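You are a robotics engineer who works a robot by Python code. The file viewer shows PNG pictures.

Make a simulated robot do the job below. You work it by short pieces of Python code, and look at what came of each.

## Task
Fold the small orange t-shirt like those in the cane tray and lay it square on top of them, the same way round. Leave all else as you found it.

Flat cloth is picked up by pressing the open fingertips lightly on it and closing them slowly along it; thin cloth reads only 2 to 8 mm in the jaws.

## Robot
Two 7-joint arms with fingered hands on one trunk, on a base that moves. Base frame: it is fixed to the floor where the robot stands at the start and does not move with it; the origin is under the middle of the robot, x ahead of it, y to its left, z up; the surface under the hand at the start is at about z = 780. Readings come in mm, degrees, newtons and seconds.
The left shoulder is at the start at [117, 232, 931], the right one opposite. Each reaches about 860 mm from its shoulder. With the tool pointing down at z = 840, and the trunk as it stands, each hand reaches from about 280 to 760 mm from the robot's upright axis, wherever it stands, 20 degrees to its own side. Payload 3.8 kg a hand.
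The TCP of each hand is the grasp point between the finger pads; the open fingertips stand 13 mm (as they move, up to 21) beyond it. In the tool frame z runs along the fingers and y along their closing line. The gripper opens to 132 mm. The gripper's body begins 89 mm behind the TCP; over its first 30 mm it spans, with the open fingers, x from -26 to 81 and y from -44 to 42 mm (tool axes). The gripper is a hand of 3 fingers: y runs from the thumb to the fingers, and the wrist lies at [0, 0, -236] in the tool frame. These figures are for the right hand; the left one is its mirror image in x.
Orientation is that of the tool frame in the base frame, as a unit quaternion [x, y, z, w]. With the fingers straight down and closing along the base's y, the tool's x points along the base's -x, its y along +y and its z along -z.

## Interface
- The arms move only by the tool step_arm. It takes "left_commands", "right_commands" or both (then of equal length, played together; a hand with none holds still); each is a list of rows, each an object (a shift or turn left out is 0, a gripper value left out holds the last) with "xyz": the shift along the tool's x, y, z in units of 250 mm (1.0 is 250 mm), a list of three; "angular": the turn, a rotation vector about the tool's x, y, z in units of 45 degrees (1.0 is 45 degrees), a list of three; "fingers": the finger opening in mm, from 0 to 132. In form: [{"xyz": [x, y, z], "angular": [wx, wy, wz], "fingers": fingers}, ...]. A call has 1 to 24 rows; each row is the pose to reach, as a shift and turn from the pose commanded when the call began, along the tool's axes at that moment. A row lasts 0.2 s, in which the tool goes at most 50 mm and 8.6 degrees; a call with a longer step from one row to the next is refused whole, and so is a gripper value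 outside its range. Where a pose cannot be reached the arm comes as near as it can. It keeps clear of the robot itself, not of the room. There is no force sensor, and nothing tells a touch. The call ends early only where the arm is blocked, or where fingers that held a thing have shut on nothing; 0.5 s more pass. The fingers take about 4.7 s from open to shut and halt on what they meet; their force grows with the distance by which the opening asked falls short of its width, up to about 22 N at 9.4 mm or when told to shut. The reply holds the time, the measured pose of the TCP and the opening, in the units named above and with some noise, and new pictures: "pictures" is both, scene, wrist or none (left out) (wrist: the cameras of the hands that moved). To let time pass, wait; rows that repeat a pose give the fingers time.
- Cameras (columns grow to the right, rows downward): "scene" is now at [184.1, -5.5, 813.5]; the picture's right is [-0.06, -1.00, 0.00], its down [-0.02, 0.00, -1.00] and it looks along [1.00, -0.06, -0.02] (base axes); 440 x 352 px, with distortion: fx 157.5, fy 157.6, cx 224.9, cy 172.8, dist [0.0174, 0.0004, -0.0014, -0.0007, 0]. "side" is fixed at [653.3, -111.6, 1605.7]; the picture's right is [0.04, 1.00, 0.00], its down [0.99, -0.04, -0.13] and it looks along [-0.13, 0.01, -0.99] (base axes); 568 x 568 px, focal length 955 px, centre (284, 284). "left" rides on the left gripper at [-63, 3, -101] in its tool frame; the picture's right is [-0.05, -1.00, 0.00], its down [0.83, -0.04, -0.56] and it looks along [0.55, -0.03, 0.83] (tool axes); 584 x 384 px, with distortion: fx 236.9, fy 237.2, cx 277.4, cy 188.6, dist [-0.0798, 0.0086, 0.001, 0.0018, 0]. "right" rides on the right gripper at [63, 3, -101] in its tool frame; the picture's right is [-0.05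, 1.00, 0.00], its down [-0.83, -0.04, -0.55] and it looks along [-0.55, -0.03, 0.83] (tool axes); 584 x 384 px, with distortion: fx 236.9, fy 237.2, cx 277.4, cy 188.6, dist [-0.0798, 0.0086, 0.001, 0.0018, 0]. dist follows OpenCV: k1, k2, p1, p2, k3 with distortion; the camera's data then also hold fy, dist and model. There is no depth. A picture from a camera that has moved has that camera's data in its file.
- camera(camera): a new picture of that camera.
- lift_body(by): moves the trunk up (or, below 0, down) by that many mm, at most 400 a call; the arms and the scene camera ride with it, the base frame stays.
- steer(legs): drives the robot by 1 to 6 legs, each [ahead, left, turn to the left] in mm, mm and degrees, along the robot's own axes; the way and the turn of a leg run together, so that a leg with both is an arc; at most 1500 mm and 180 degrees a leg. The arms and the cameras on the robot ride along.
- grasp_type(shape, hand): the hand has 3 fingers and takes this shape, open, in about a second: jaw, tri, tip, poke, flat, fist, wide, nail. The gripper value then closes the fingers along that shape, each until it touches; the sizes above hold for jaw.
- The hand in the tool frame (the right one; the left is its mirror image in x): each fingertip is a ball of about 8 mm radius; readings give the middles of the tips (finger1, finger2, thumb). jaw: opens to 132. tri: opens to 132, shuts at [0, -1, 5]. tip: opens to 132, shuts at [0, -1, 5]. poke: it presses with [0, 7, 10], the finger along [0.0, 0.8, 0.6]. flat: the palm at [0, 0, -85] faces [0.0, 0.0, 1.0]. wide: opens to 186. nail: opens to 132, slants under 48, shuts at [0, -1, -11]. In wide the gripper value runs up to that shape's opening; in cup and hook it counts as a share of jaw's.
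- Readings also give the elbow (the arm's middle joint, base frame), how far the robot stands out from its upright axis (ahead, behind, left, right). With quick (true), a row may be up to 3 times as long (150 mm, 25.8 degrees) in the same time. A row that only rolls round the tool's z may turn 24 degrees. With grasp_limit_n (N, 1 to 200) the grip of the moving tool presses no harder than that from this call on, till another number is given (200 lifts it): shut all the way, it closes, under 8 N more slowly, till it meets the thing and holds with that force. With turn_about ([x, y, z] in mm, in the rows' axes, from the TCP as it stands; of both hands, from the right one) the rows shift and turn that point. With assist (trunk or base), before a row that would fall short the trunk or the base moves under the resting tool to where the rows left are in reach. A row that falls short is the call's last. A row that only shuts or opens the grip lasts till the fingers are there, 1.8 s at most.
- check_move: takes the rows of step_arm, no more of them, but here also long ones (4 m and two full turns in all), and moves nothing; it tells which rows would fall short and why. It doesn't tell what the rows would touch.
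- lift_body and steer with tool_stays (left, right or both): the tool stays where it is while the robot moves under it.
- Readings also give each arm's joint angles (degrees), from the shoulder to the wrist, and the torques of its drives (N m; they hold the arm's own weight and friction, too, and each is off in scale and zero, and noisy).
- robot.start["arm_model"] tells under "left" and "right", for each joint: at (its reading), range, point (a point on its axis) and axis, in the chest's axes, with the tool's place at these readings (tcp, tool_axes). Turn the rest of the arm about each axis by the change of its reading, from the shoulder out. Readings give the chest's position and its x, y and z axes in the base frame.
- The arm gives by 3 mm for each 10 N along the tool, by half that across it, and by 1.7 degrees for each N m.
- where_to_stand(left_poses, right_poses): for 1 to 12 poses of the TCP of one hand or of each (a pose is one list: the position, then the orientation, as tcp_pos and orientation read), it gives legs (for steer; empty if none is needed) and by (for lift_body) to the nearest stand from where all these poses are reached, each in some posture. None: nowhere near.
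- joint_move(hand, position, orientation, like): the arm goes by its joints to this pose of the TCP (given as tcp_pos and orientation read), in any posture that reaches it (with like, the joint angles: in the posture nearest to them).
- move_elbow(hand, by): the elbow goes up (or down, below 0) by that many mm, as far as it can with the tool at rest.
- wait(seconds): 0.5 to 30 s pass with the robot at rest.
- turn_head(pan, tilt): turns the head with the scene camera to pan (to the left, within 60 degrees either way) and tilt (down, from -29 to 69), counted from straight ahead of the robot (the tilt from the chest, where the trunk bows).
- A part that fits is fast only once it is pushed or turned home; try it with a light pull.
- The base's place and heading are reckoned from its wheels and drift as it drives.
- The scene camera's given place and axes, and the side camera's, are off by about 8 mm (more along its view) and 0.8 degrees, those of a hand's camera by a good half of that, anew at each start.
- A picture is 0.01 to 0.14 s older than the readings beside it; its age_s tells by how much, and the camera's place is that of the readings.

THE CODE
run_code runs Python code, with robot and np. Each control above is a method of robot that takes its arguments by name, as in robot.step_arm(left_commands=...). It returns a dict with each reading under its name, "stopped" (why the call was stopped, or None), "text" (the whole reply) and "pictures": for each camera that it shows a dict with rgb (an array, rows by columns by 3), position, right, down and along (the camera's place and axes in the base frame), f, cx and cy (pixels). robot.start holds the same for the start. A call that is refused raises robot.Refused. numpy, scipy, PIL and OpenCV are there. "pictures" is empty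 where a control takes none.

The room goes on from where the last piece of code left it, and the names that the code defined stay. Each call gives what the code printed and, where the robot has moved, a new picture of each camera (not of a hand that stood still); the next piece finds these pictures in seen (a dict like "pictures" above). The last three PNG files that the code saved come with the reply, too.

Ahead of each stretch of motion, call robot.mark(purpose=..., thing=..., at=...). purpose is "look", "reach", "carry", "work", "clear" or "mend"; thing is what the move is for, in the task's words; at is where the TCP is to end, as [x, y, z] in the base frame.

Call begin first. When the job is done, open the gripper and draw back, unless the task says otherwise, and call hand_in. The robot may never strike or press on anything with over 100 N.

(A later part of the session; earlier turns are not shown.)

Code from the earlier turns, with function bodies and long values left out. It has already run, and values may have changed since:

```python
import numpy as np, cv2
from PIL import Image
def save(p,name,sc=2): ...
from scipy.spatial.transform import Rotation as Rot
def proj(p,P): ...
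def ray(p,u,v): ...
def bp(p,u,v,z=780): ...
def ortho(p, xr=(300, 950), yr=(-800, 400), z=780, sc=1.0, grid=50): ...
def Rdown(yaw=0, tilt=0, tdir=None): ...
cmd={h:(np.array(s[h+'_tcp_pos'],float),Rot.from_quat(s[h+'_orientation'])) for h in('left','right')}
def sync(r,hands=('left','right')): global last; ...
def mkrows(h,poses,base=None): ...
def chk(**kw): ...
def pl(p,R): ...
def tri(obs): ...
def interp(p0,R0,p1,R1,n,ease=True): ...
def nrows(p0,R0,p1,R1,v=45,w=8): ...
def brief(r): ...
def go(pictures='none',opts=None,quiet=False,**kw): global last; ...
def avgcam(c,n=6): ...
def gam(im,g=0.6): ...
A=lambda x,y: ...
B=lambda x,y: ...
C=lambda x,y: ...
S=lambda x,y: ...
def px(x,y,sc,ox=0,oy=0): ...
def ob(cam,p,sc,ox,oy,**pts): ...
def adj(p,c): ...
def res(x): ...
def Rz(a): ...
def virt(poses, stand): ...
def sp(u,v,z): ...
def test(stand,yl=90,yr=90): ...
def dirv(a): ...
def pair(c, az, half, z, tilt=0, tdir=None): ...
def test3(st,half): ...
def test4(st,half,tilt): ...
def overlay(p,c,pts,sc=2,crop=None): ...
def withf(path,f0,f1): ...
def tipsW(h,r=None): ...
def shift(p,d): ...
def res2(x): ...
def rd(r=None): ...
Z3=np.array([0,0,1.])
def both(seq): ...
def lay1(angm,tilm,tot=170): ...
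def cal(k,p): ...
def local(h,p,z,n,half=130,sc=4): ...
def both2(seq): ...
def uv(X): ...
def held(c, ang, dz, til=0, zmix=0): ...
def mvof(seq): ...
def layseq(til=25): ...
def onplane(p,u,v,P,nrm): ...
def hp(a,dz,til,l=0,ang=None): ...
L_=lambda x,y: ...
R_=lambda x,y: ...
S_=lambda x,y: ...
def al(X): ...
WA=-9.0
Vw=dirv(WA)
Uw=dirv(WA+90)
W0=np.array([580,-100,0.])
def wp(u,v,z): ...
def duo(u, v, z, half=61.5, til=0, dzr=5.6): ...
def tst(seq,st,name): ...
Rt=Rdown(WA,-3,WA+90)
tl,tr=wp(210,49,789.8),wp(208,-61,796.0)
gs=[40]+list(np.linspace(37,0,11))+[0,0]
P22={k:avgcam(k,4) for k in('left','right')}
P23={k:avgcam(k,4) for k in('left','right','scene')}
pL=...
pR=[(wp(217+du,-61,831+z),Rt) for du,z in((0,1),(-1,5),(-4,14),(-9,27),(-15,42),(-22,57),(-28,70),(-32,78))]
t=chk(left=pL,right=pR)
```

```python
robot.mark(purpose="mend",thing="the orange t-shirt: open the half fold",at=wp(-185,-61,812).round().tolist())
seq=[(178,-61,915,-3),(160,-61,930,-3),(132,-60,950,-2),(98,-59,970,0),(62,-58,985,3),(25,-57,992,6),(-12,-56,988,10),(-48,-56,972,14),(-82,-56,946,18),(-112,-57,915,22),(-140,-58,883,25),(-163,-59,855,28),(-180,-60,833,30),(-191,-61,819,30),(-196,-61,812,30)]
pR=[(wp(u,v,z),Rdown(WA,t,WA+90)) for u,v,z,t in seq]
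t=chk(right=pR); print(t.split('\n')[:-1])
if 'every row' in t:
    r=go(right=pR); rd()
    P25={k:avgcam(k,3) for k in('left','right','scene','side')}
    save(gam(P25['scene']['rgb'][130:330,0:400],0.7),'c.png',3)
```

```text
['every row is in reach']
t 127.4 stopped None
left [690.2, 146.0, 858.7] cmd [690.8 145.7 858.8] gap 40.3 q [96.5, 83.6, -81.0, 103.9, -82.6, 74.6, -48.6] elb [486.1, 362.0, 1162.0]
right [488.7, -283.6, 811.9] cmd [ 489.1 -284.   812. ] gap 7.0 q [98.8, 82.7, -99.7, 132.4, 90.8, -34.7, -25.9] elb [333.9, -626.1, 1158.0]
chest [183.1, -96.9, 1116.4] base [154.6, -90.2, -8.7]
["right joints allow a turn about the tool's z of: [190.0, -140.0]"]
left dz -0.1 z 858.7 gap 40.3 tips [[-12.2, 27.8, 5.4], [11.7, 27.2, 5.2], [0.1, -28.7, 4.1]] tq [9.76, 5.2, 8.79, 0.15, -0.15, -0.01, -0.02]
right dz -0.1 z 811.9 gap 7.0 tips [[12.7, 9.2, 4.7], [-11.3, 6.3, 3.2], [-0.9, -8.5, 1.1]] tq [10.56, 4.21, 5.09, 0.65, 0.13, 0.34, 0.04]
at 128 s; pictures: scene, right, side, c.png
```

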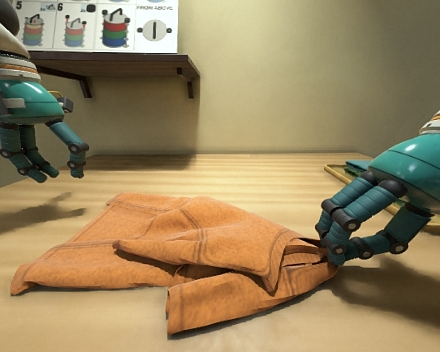

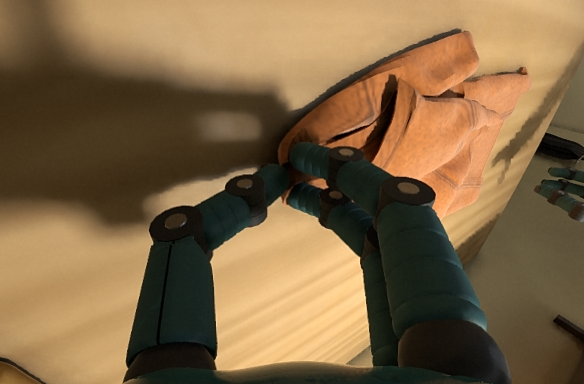

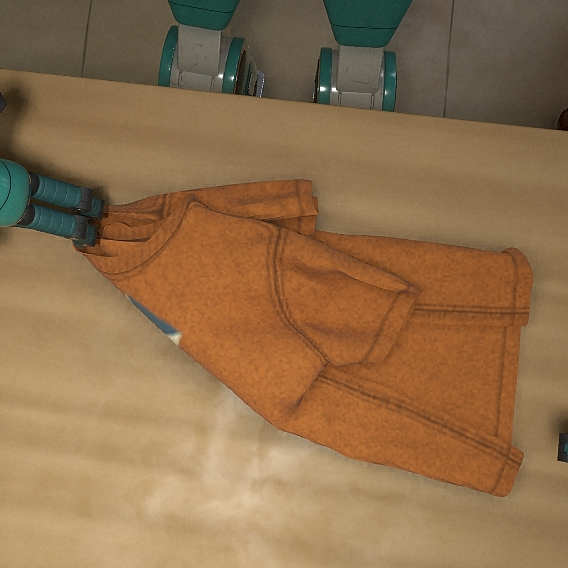

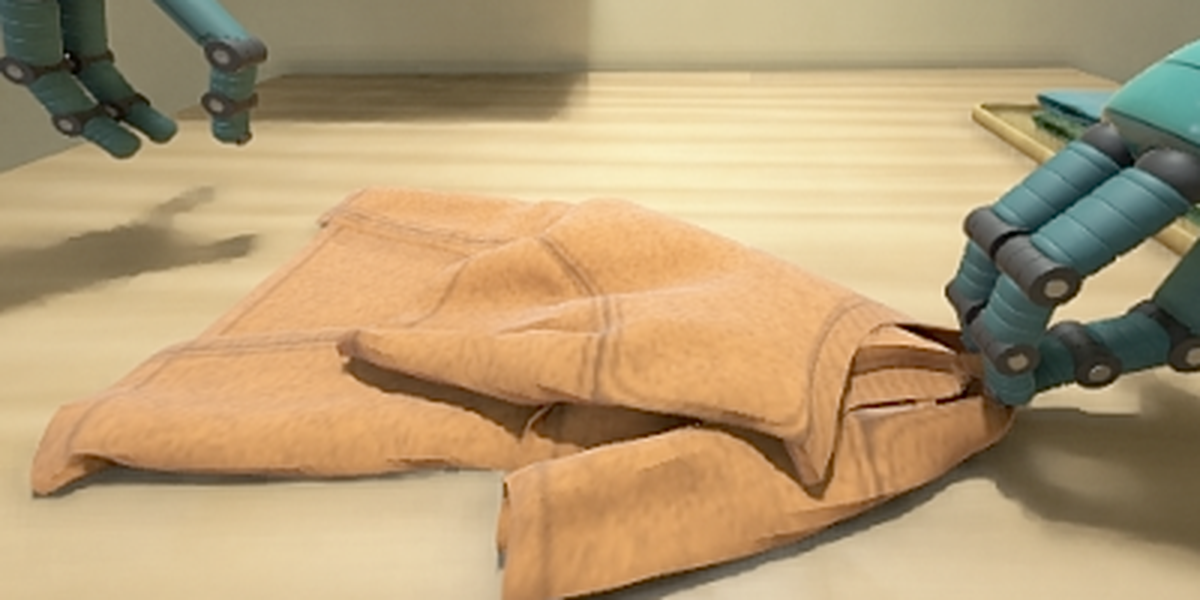

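```python
def wuv(X): X=np.asarray(X,float); return np.array([(X-W0)@Uw,(X-W0)@Vw,X[2]]).round(0)
def wortho(p,z,ur=(-260,260),vr=(-220,290),sc=2.2,pts=()):
    # top view in the work frame: up = +v (away), left = +u
    H=int((vr[1]-vr[0])*sc);W=int((ur[1]-ur[0])*sc)
    vs=vr[1]-(np.arange(H)+.5)/sc; us=ur[1]-(np.arange(W)+.5)/sc
    Vv,Uu=np.meshgrid(vs,us,indexing='ij')
    X=W0+Uu[...,None]*Uw+Vv[...,None]*Vw; X[...,2]=z
    q=np.nan_to_num(proj(p,X),nan=-100).astype(np.float32)
    im=gam(cv2.remap(np.ascontiguousarray(p['rgb']),q[...,0],q[...,1],cv2.INTER_CUBIC),0.75)
    ov=im.copy()
    for v in range(int(np.ceil(vr[0]/50)*50),vr[1]+1,50): cv2.line(ov,(0,int((vr[1]-v)*sc)),(W,int((vr[1]-v)*sc)),(255,255,255),1)
    for u in range(int(np.ceil(ur[0]/50)*50),ur[1]+1,50): cv2.line(ov,(int((ur[1]-u)*sc),0),(int((ur[1]-u)*sc),H),(255,255,255),1)
    im=cv2.addWeighted(im,0.75,ov,0.25,0)
    for v in range(int(np.ceil(vr[0]/50)*50),vr[1]+1,50): cv2.putText(im,str(v),(2,int((vr[1]-v)*sc)+4),0,0.45,(255,255,0),1)
    for u in range(int(np.ceil(ur[0]/50)*50),ur[1]+1,50): cv2.putText(im,str(u),(int((ur[1]-u)*sc)-14,12),0,0.45,(255,255,0),1)
    for t in pts:
        w=wuv(t); cv2.circle(im,(int((ur[1]-w[0])*sc),int((vr[1]-w[1])*sc)),int(4*sc),(255,0,0),1)
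    return im
Image.fromarray(wortho(cal('side',P25['side']),790,vr=(-200,200),sc=2.6)).save('a.png')
save(gam(P25['scene']['rgb'][185:300,80:260],0.7),'b.png',7)
save(gam(P25['left']['rgb'][40:300,330:584],0.7),'c.png',5)
```

```text
at 128 s; pictures: a.png, b.png, c.png
```

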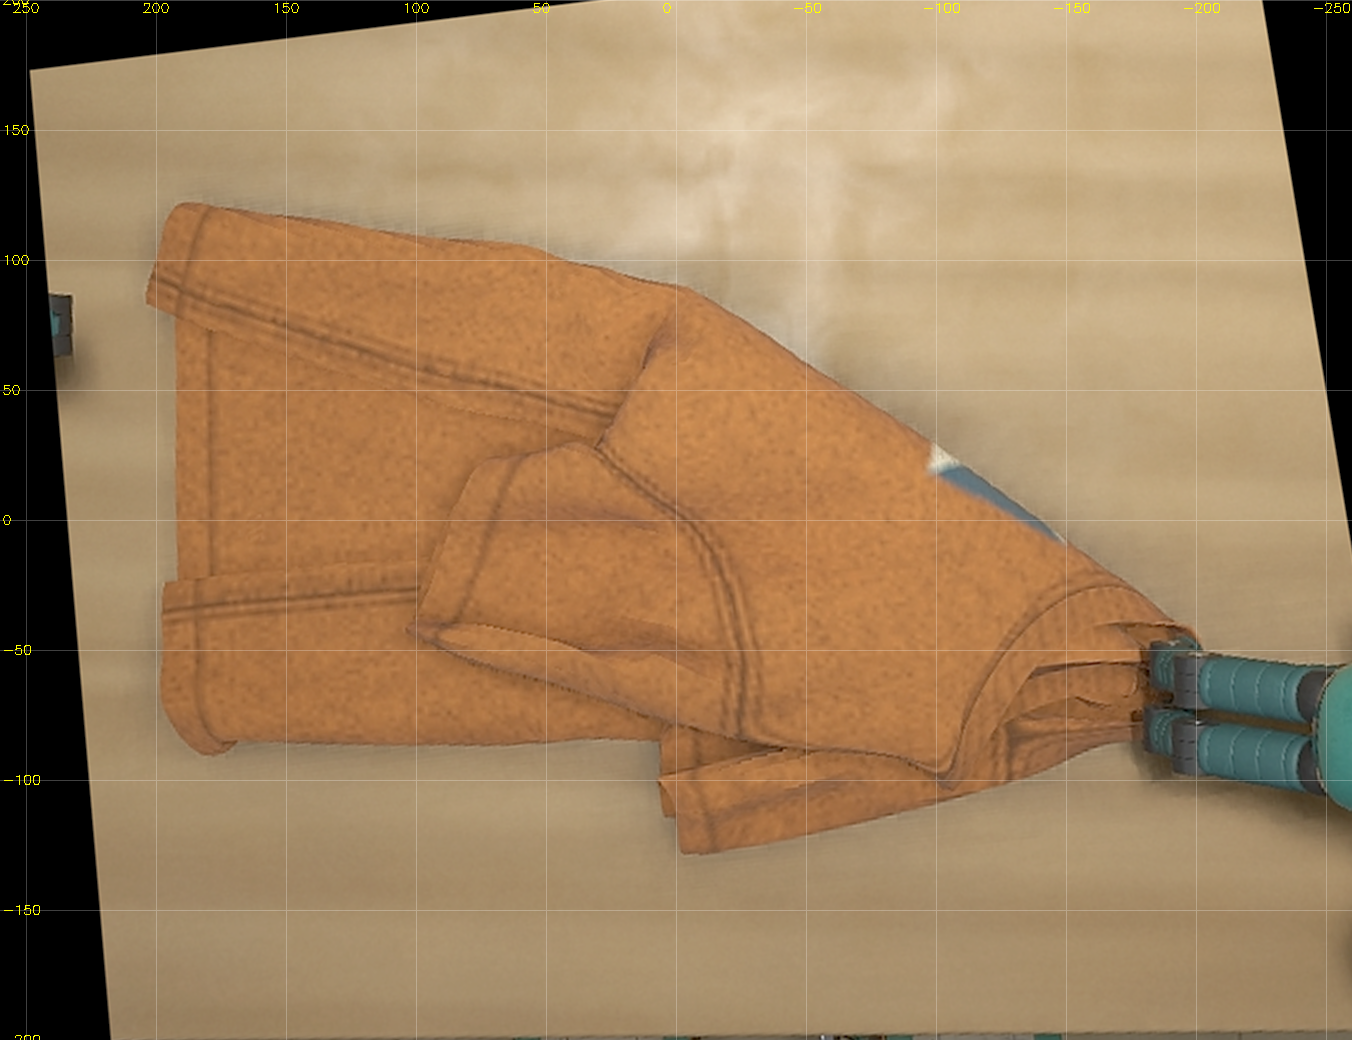

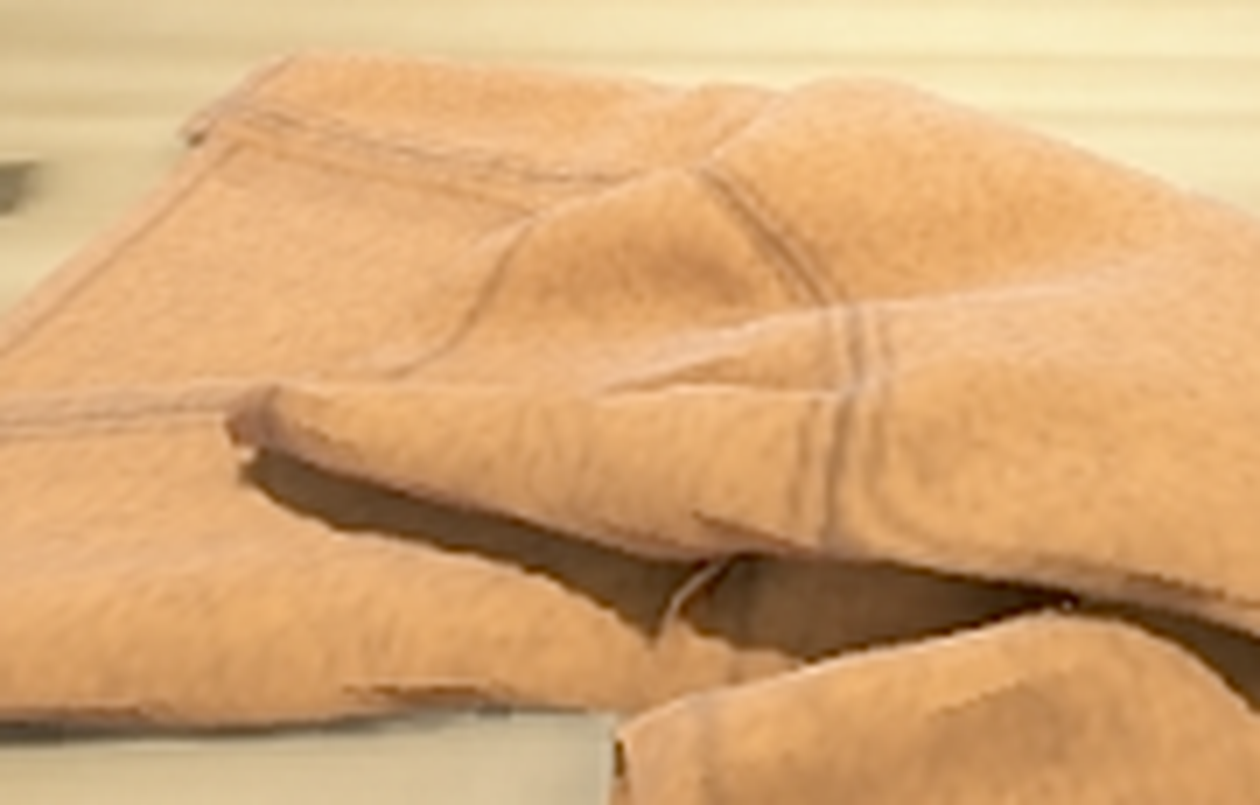

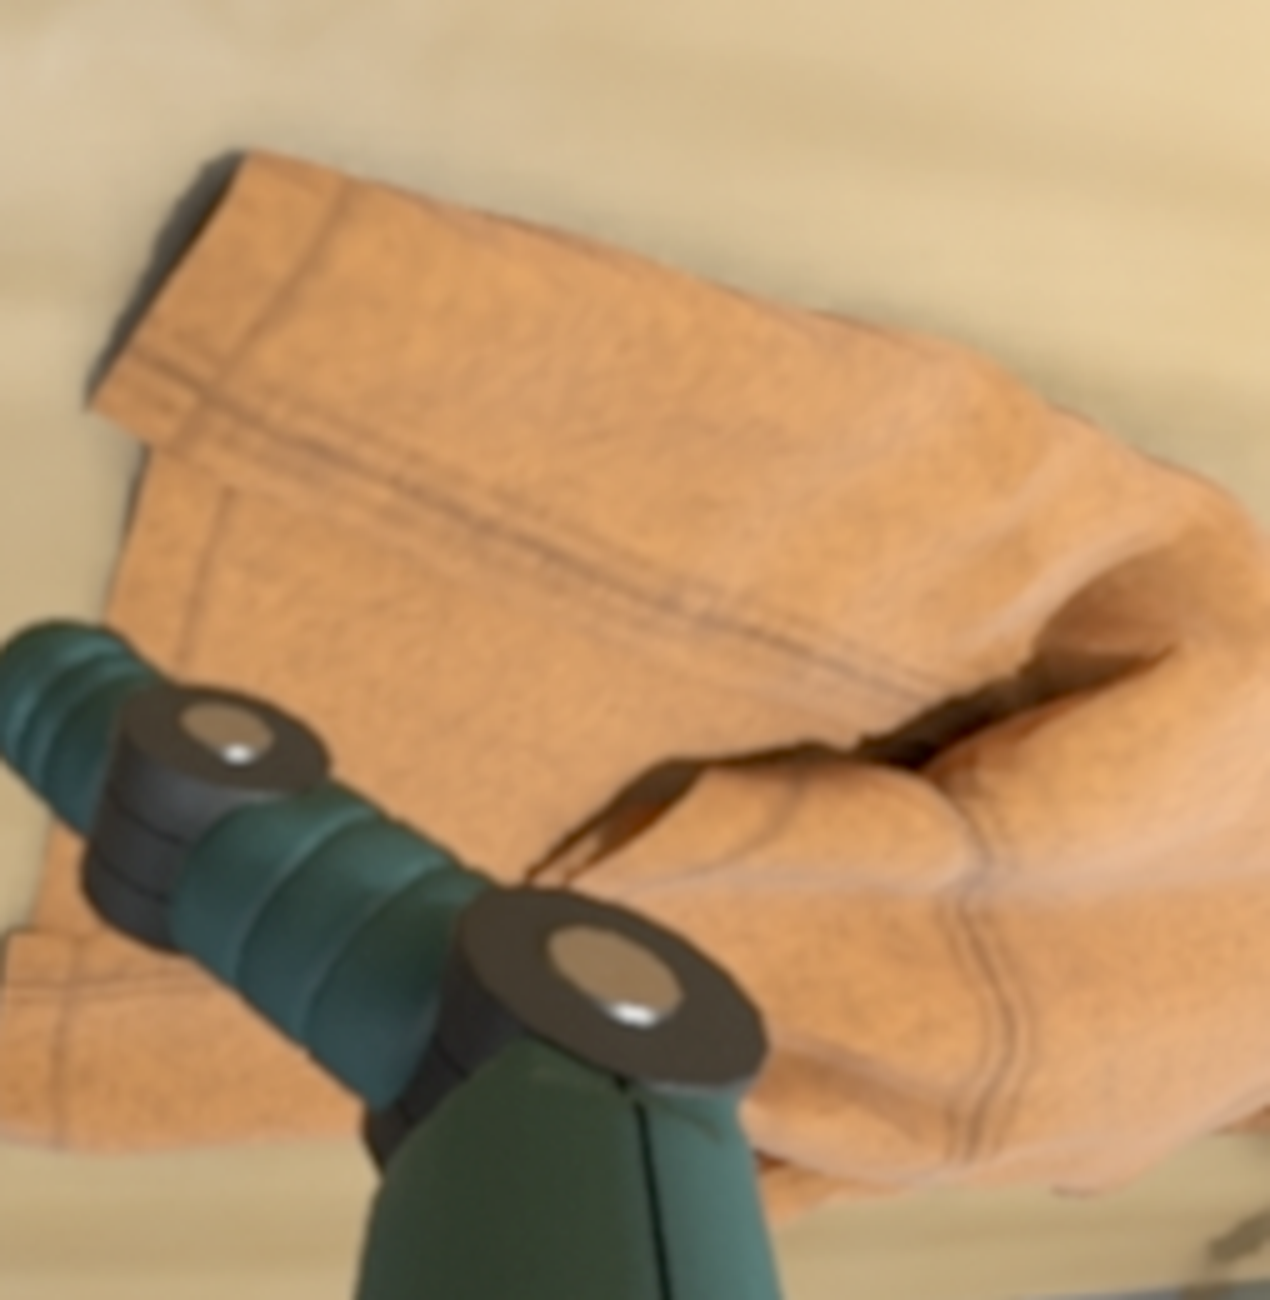

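```python
ps=cal('side',P25['side']); pc=cal('scene',P25['scene']); pl_=cal('left',P25['left']); pr_=cal('right',P25['right'])
def SW(x,y,z=790,sc=2.6,u0=260,v0=200):
    q=proj(ps,wp(u0-x/sc,v0-y/sc,z)); return (ps,q[0],q[1])
S_=lambda x,y:(pc,)+px(x,y,7,80,185)
L_=lambda x,y:(pl_,)+px(x,y,5,330,40)
for n,o in dict(tip=[SW(405,630),S_(226,420)],ridge0=[SW(442,628),S_(275,388)],seamtop=[SW(737,655),S_(855,385)],seamedge=[SW(738,735),S_(828,550)],pit=[SW(598,447),S_(700,170),L_(925,770)],cuff2=[SW(482,460),S_(490,235),L_(703,768)],nflapcorner=[SW(165,582),L_(8,935)],fflapcorner=[SW(147,300),S_(183,132),L_(88,403)],nflapseam=[SW(400,594),S_(205,415)],nsleeve=[SW(660,778),S_(617,737)]).items():
    X,e=tri(o); print(n,wuv(X),e)
```

```text
tip [104. -42. 797.] [[0.6, -0.4], [0.6, -0.2]]
ridge0 [ 91. -41. 805.] [[2.5, -1.4], [2.1, -0.6]]
seamtop [-24. -49. 812.] [[-1.2, 0.1], [-0.7, 0.1]]
seamedge [-24. -79. 806.] [[-0.7, 0.1], [-0.5, 0.1]]
pit [ 30.  29. 803.] [[0.5, 0.0], [-1.4, 1.9], [5.8, -0.7]]
cuff2 [ 76.  21. 794.] [[3.1, -1.7], [2.2, -0.8], [-1.0, -0.1]]
nflapcorner [199. -26. 786.] [[2.4, -1.6], [1.9, -1.5]]
fflapcorner [205.  83. 784.] [[1.4, -2.3], [-0.4, 0.2], [2.6, -3.2]]
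nflapseam [110. -32. 790.] [[5.6, -3.3], [4.7, -1.3]]
nsleeve [  7. -99. 791.] [[0.1, -0.0], [0.1, -0.0]]
at 128 s; pictures: none, as the robot has not moved
```

```python
def arc_open():
    c=np.array([-20,67.]); e=np.array([-0.59,0.81]); out=[]
    for a in (4,11,21,33,47,62,78,94,110,126,141,154,165,173,177):
        q=c-139*np.cos(np.radians(a))*e
        out.append((wp(q[0],q[1],801+128*np.sin(np.radians(a))),Rdown(WA+95-49*a/177)))
    return out
Rg=Rdown(WA+95)
mid=interp(*cmd['left'],wp(62,-46,835),Rg,15)
dn=[(wp(62,-46,z),Rg) for z in(822,811,804,801)]
print(chk(left=mid[2::3]+dn+arc_open()).split('\n')[:-1])
robot.mark(purpose="mend",thing="the orange t-shirt: take the far sleeve to open the shoulder",at=wp(62,-46,801).round().tolist())
pL=withf(mid+dn,40,40)
t=chk(left=pL)
if 'every row' in t:
    r=go(left=pL,quiet=True); rd()
    P26={k:avgcam(k,3) for k in('left','scene')}
    save(gam(P26['left']['rgb'][60:300,150:430],0.6),'a.png',4)
    save(gam(P26['scene']['rgb'][185:300,80:260],0.7),'b.png',6)
```

```text
['every row is in reach']
left dz 0.7 z 801.7 gap 40.3 tips [[-12.2, 27.8, 5.4], [11.7, 27.2, 5.2], [0.1, -28.7, 4.1]] tq [9.77, 2.89, 6.77, 1.46, -0.28, -0.08, -0.05]
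right dz 0.5 z 812.5 gap 7.0 tips [[12.7, 9.2, 4.7], [-11.3, 6.3, 3.2], [-0.9, -8.5, 1.1]] tq [9.51, 3.58, 4.77, 0.68, 0.12, 0.45, -0.02]
at 132 s; pictures: scene, left, side, a.png, b.png
```

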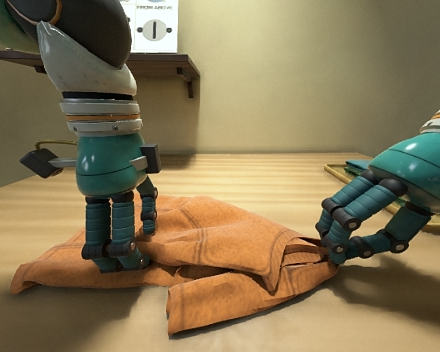

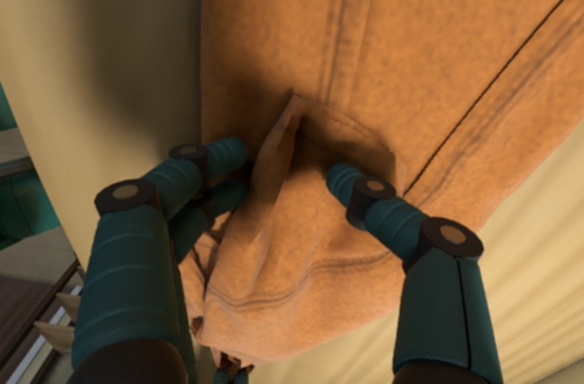

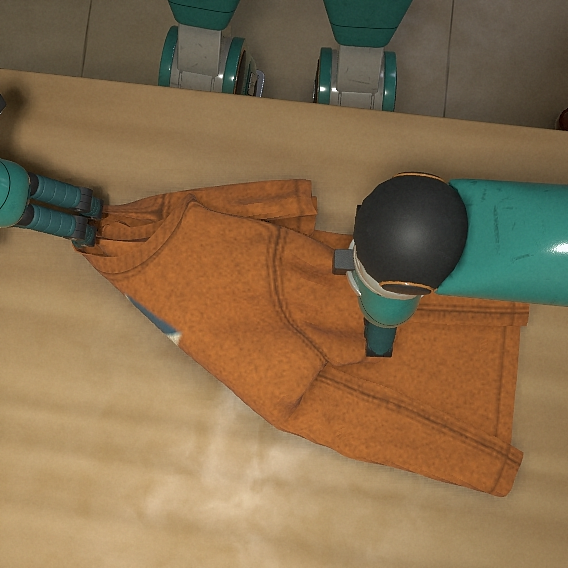

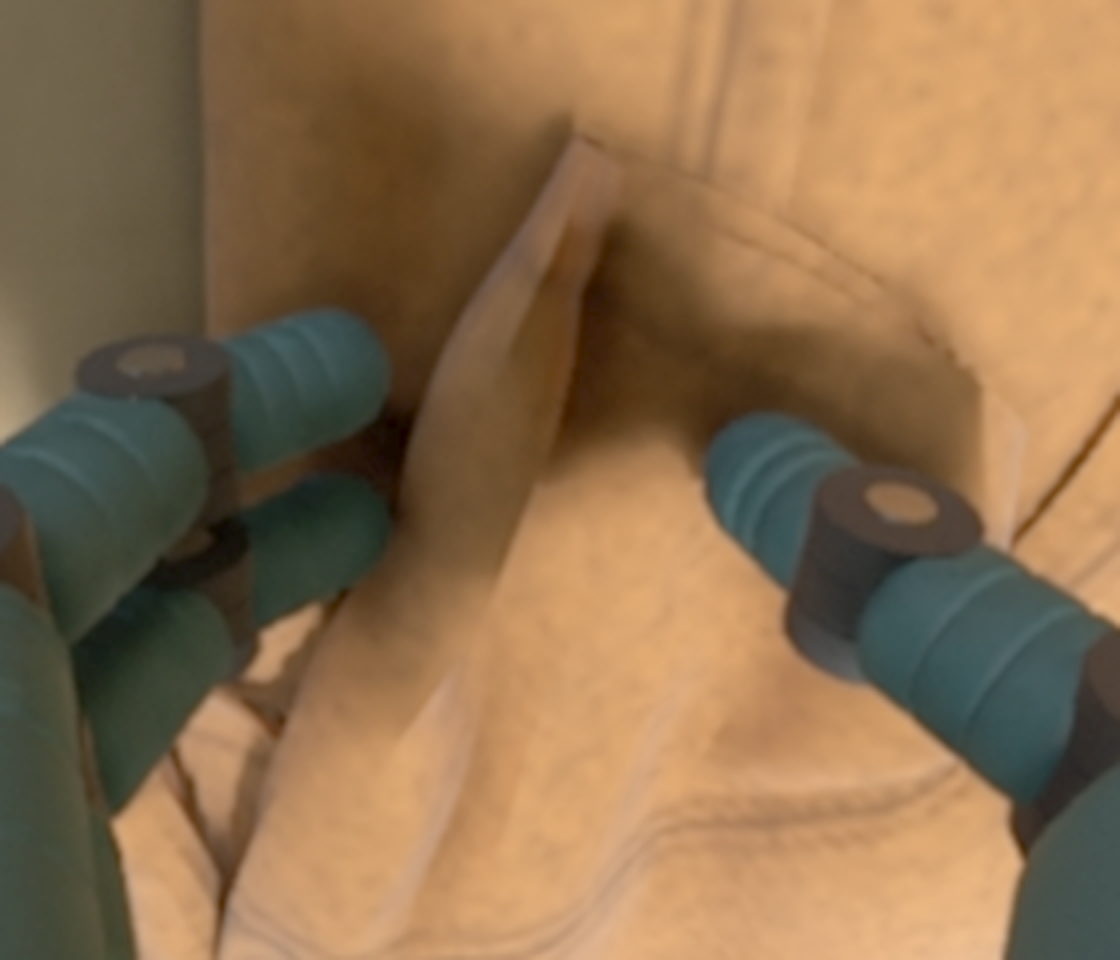

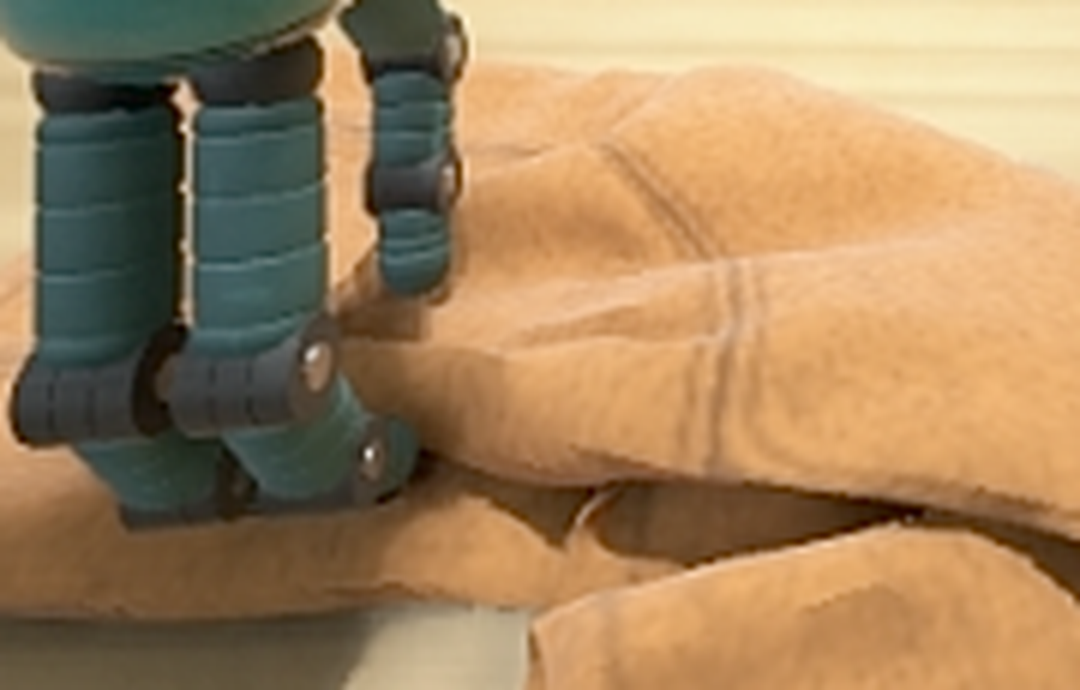

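```python
gs=list(np.linspace(35,0,8))+[0,0]
r=go(left=[(wp(62,-46,800),Rg,g) for g in gs],quiet=True); rd()
arc=arc_open()
if r['left_finger_gap']>1.5:
    r=go(left=arc[:4],quiet=True); rd()
    P27={k:avgcam(k,3) for k in('left','scene')}
    save(gam(P27['scene']['rgb'][130:330,0:360],0.7),'b.png',3)
```

```text
left dz 0.6 z 800.6 gap 6.2 tips [[-11.3, 5.7, 3.0], [11.7, 6.9, 3.4], [0.1, -5.7, 1.5]] tq [9.96, 3.45, 7.07, 0.85, -0.17, 0.1, -0.06]
right dz 0.3 z 812.3 gap 7.0 tips [[12.7, 9.2, 4.7], [-11.3, 6.3, 3.2], [-0.9, -8.5, 1.1]] tq [9.97, 4.04, 4.86, 0.83, 0.12, 0.41, -0.01]
left dz 0.8 z 871.5 gap 5.6 tips [[-11.3, 5.7, 3.0], [11.7, 6.9, 3.4], [0.1, -5.7, 1.5]] tq [10.77, 2.69, 7.91, -0.04, -0.16, 0.14, -0.08]
right dz 0.2 z 812.2 gap 7.0 tips [[12.7, 9.2, 4.7], [-11.3, 6.3, 3.2], [-0.9, -8.5, 1.1]] tq [10.07, 3.89, 4.95, 0.85, 0.14, 0.43, -0.02]
at 136 s; pictures: scene, left, side, b.png
```

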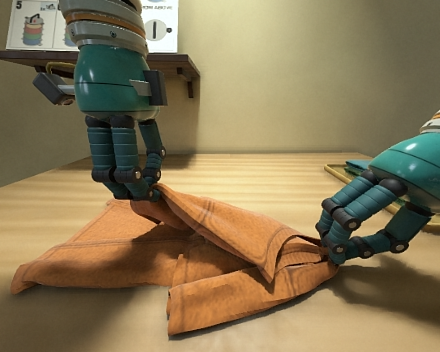

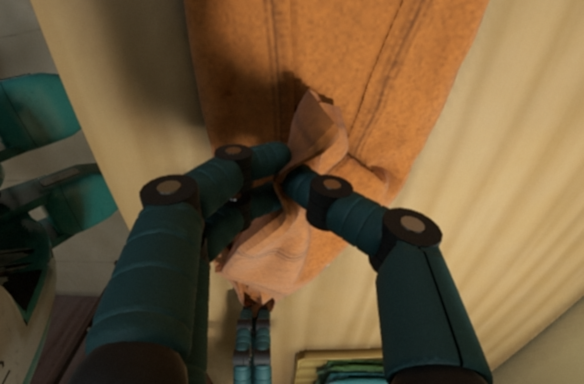

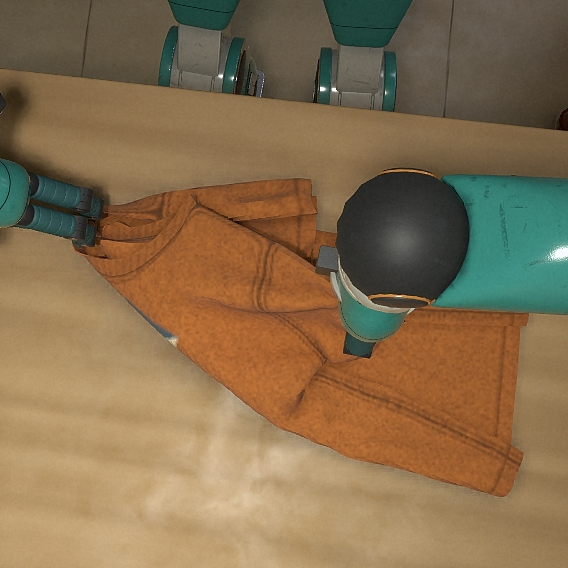

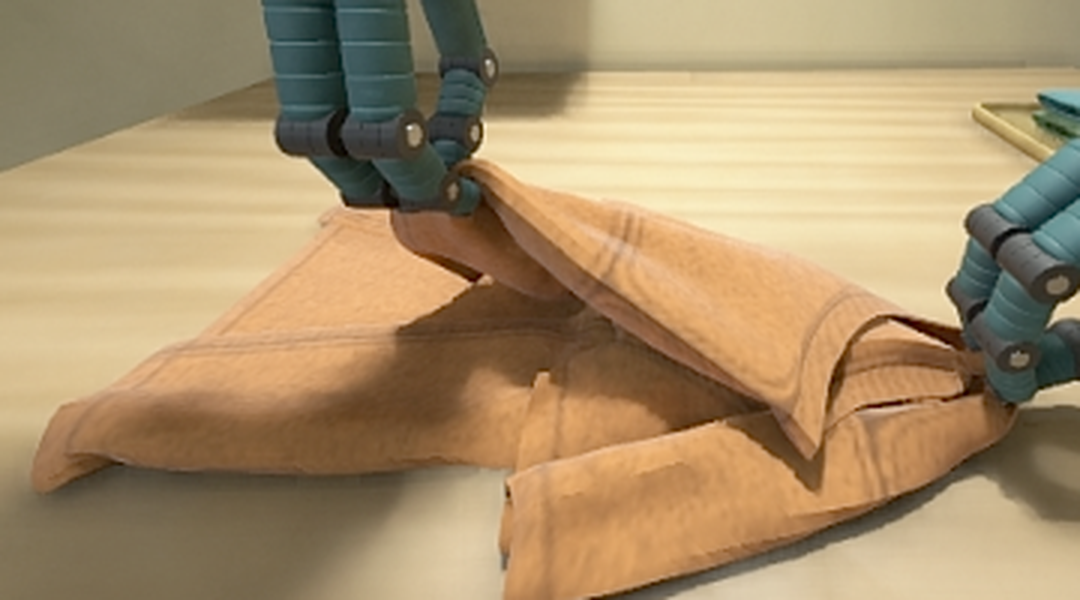

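```python
arc2=arc[4:-2]+[(wp(-103,181,820),arc[-2][1]),(wp(-107,188,810),arc[-1][1])]
r=go(left=arc2); rd()
P28={k:avgcam(k,3) for k in('left','scene','side')}
save(gam(P28['scene']['rgb'][130:330,0:400],0.7),'b.png',3)
```

```text
t 138.2 stopped None
left [748.4, -234.0, 810.0] cmd [ 748.9 -235.1  810. ] gap 5.6 q [108.4, 11.0, -81.8, 34.7, -87.5, 81.3, 2.4] elb [555.1, -10.1, 1091.0]
right [489.0, -284.5, 812.3] cmd [ 489.1 -284.   812. ] gap 7.0 q [98.8, 82.7, -99.7, 132.3, 90.8, -34.8, -25.9] elb [333.1, -625.9, 1158.8]
chest [182.9, -96.9, 1116.8] base [154.6, -90.2, -8.7]
["left joints allow a turn about the tool's z of: [170.0, -170.0]"]
left dz 0.0 z 810.0 gap 5.6 tips [[-11.3, 5.7, 3.0], [11.7, 6.9, 3.4], [0.1, -5.7, 1.5]] tq [14.27, 4.34, 4.64, -0.44, -0.26, -0.11, 0.07]
right dz 0.3 z 812.3 gap 7.0 tips [[12.7, 9.2, 4.7], [-11.3, 6.3, 3.2], [-0.9, -8.5, 1.1]] tq [9.66, 4.29, 4.89, 0.78, 0.17, 0.51, -0.06]
at 139 s; pictures: scene, left, side, b.png
```

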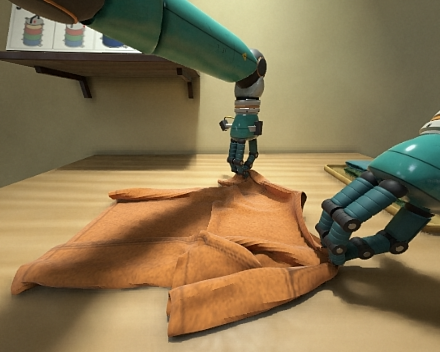

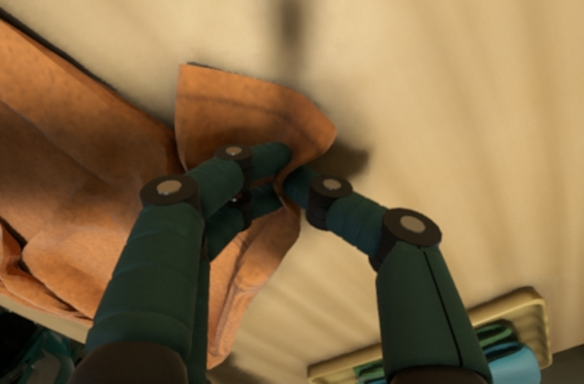

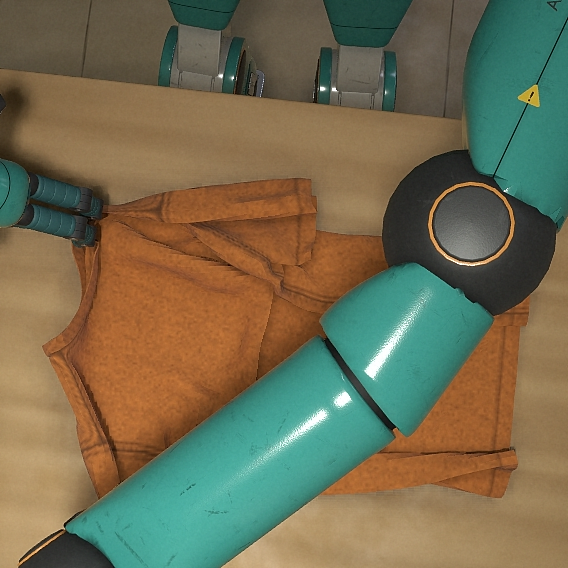

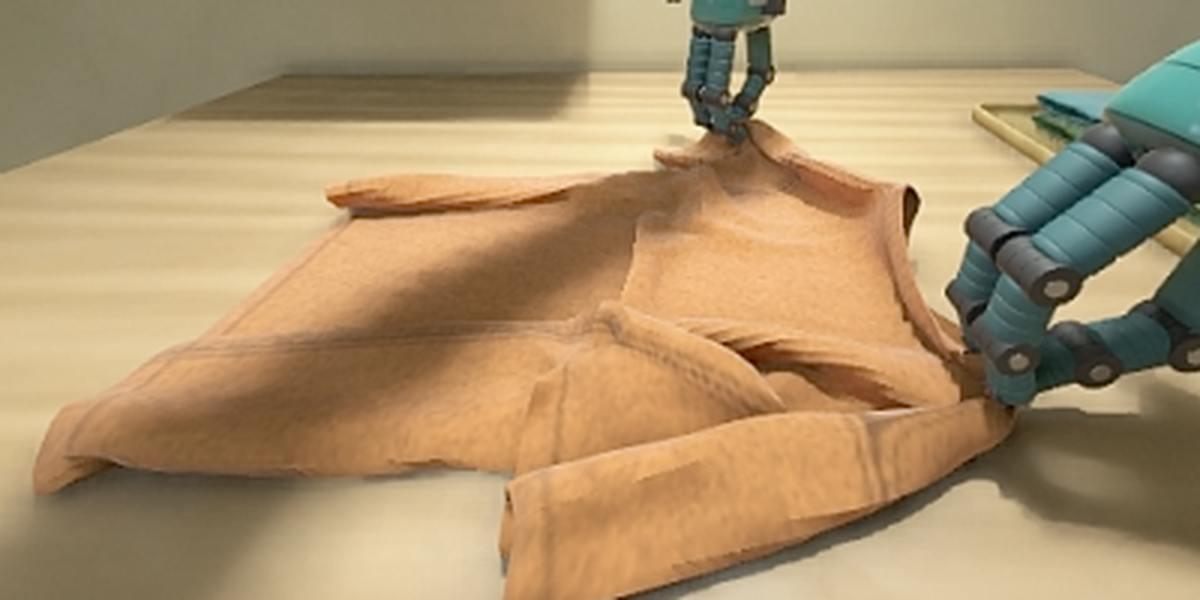

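```python
robot.mark(purpose="mend",thing="the orange t-shirt: smooth it out face down",at=wp(-250,-70,812).round().tolist())
pl1,pr1=cmd['left'][0].copy(),cmd['right'][0].copy(); Rl1,Rr1=cmd['left'][1],cmd['right'][1]
seq=[(0,0,8),(3,0,28),(9,-1,58),(16,-2,92),(23,-3,125),(29,-4,152),(32,-5,168),(28,-6,170),(17,-8,158),(2,-10,135),(-13,-12,107),(-27,-14,78),(-39,-16,50),(-49,-17,26),(-55,-18,9),(-58,-18,0)]
mv={'left':[],'right':[]}
for i,(du,dv,dz) in enumerate(seq):
    f=(i+1)/len(seq)
    mv['left'].append((pl1+du*Uw+dv*Vw+dz*0.75*Z3,Rot.from_rotvec(np.radians(14*f)*np.array([np.sin(np.radians(-40)),-np.cos(np.radians(-40)),0]))*Rl1))
    mv['right'].append((pr1+du*Uw+dv*Vw+dz*Z3,Rdown(WA,30-22*np.sin(np.pi*f)+5*f,WA+90)))
t=chk(**mv); print(t.split('\n')[:-2])
if 'every row' in t:
    r=go(**mv); rd()
    P29={k:avgcam(k,3) for k in('scene','side')}
    save(gam(P29['scene']['rgb'][130:330,0:440],0.7),'b.png',3)
```

```text
['every row is in reach']
t 142.3 stopped None
left [722.2, -289.6, 810.1] cmd [ 722.1 -289.6  810. ] gap 5.6 q [107.8, 17.2, -83.4, 59.6, -97.9, 67.9, 23.8] elb [569.0, 21.1, 1093.0]
right [461.6, -338.7, 811.6] cmd [ 462.2 -338.5  812. ] gap 4.5 q [92.6, 95.7, -100.1, 132.1, 109.9, -30.9, -54.9] elb [264.1, -649.0, 1169.1]
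chest [183.5, -96.8, 1115.7] base [154.6, -90.2, -8.7]
["left joints allow a turn about the tool's z of: [190.0, -150.0]", "right joints allow a turn about the tool's z of: [250.0, -120.0]"]
left dz 0.1 z 810.1 gap 5.6 tips [[-11.3, 5.7, 3.0], [11.7, 6.9, 3.4], [0.1, -5.7, 1.5]] tq [13.7, 3.64, 7.4, 0.31, -0.24, -0.17, -0.09]
right dz -0.4 z 811.6 gap 4.5 tips [[12.0, 1.1, 1.5], [-11.8, 5.6, 3.1], [-0.1, -4.8, 1.0]] tq [8.3, 4.88, 4.67, 1.14, 0.14, 0.25, 0.01]
at 143 s; pictures: scene, right, left, side, b.png
```

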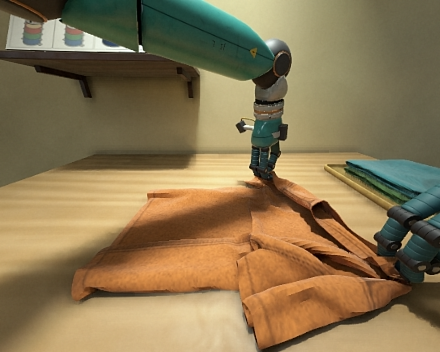

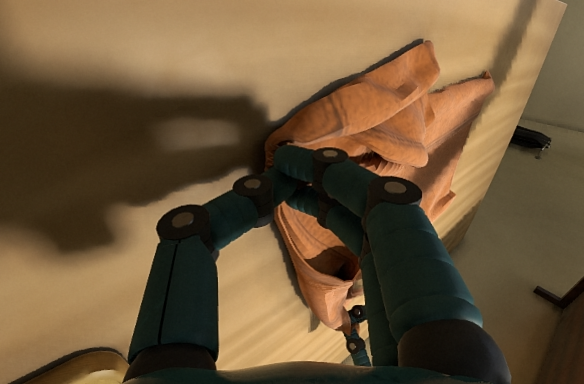

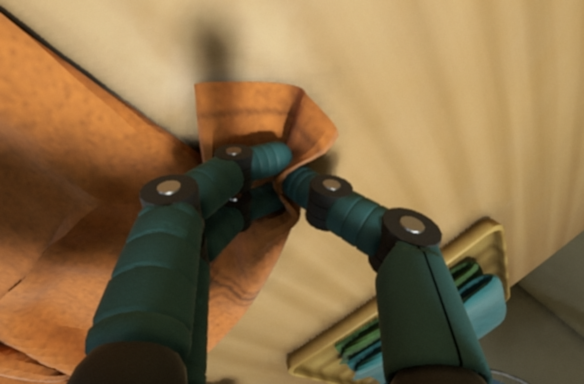

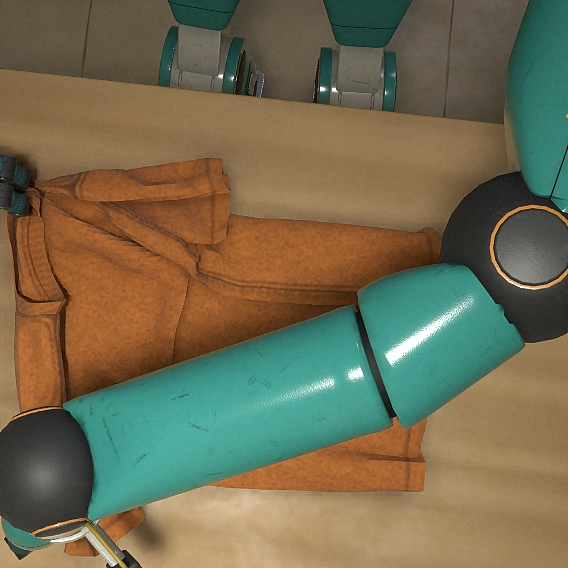

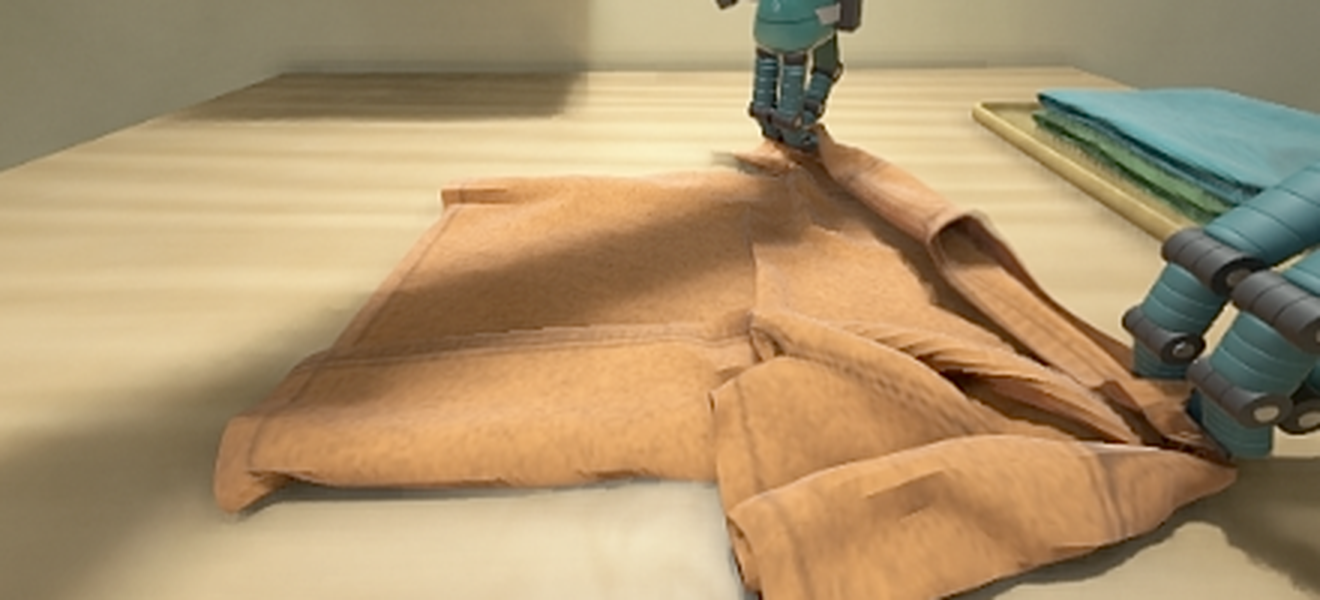

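```python
robot.mark(purpose="mend",thing="the orange t-shirt: let it settle",at=wp(-240,-85,880).round().tolist())
pl1,pr1=cmd['left'][0].copy(),cmd['right'][0].copy(); Rl1,Rr1=cmd['left'][1],cmd['right'][1]
out=(-0.62*Uw+0.78*Vw)
pL=[(pl1+d*out+z*Z3,Rl1,g) for d,z,g in((2,-2,11),(5,-4,17),(9,-5,23),(13,-5,29),(17,-3,35),(20,3,41),(21,15,46),(20,32,48))]
pL+=withf(interp(pL[-1][0],Rl1,wp(60,20,880),Rdown(WA+90),10),48,48)
pR=[(pr1-d*Uw+z*Z3,Rdown(WA,t,WA+90),g) for d,z,t,g in((2,0,33,10),(5,0,29,16),(9,0,25,22),(13,1,20,28),(16,3,15,34),(18,9,10,40),(18,22,6,45),(16,40,3,48))]
pR+=withf(interp(pR[-1][0],pR[-1][1],wp(-255,-85,885),Rdown(WA+45),10),48,48)
t=chk(left=pL,right=pR); print(t.split('\n')[:-2])
if 'every row' in t:
    r=go(left=pL,right=pR)
    P30={k:avgcam(k,3) for k in('scene','side','left','right')}
    Image.fromarray(wortho(cal('side',P30['side']),788,ur=(-300,200),vr=(-200,220),sc=2.4)).save('a.png')
    save(gam(P30['scene']['rgb'][130:352,40:440],0.7),'b.png',3)
```

```text
['every row is in reach']
t 147.2 stopped None
left [608.4, -43.4, 880.1] cmd [609.1 -43.9 880. ] gap 46.8 q [106.7, 60.1, -80.7, 114.8, -86.5, 81.3, 78.1] elb [562.9, 250.2, 1158.8]
right [456.5, -338.3, 885.3] cmd [ 456.2 -338.6  885. ] gap 47.6 q [116.9, 80.4, -95.8, 140.8, 93.2, -71.6, -51.5] elb [351.9, -604.1, 1213.0]
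chest [182.9, -96.6, 1116.7] base [154.6, -90.1, -8.7]
["left joints allow a turn about the tool's z of: [250.0, -90.0]", "right joints allow a turn about the tool's z of: [220.0, -120.0]"]
at 147 s; pictures: scene, right, left, side, a.png, b.png
```

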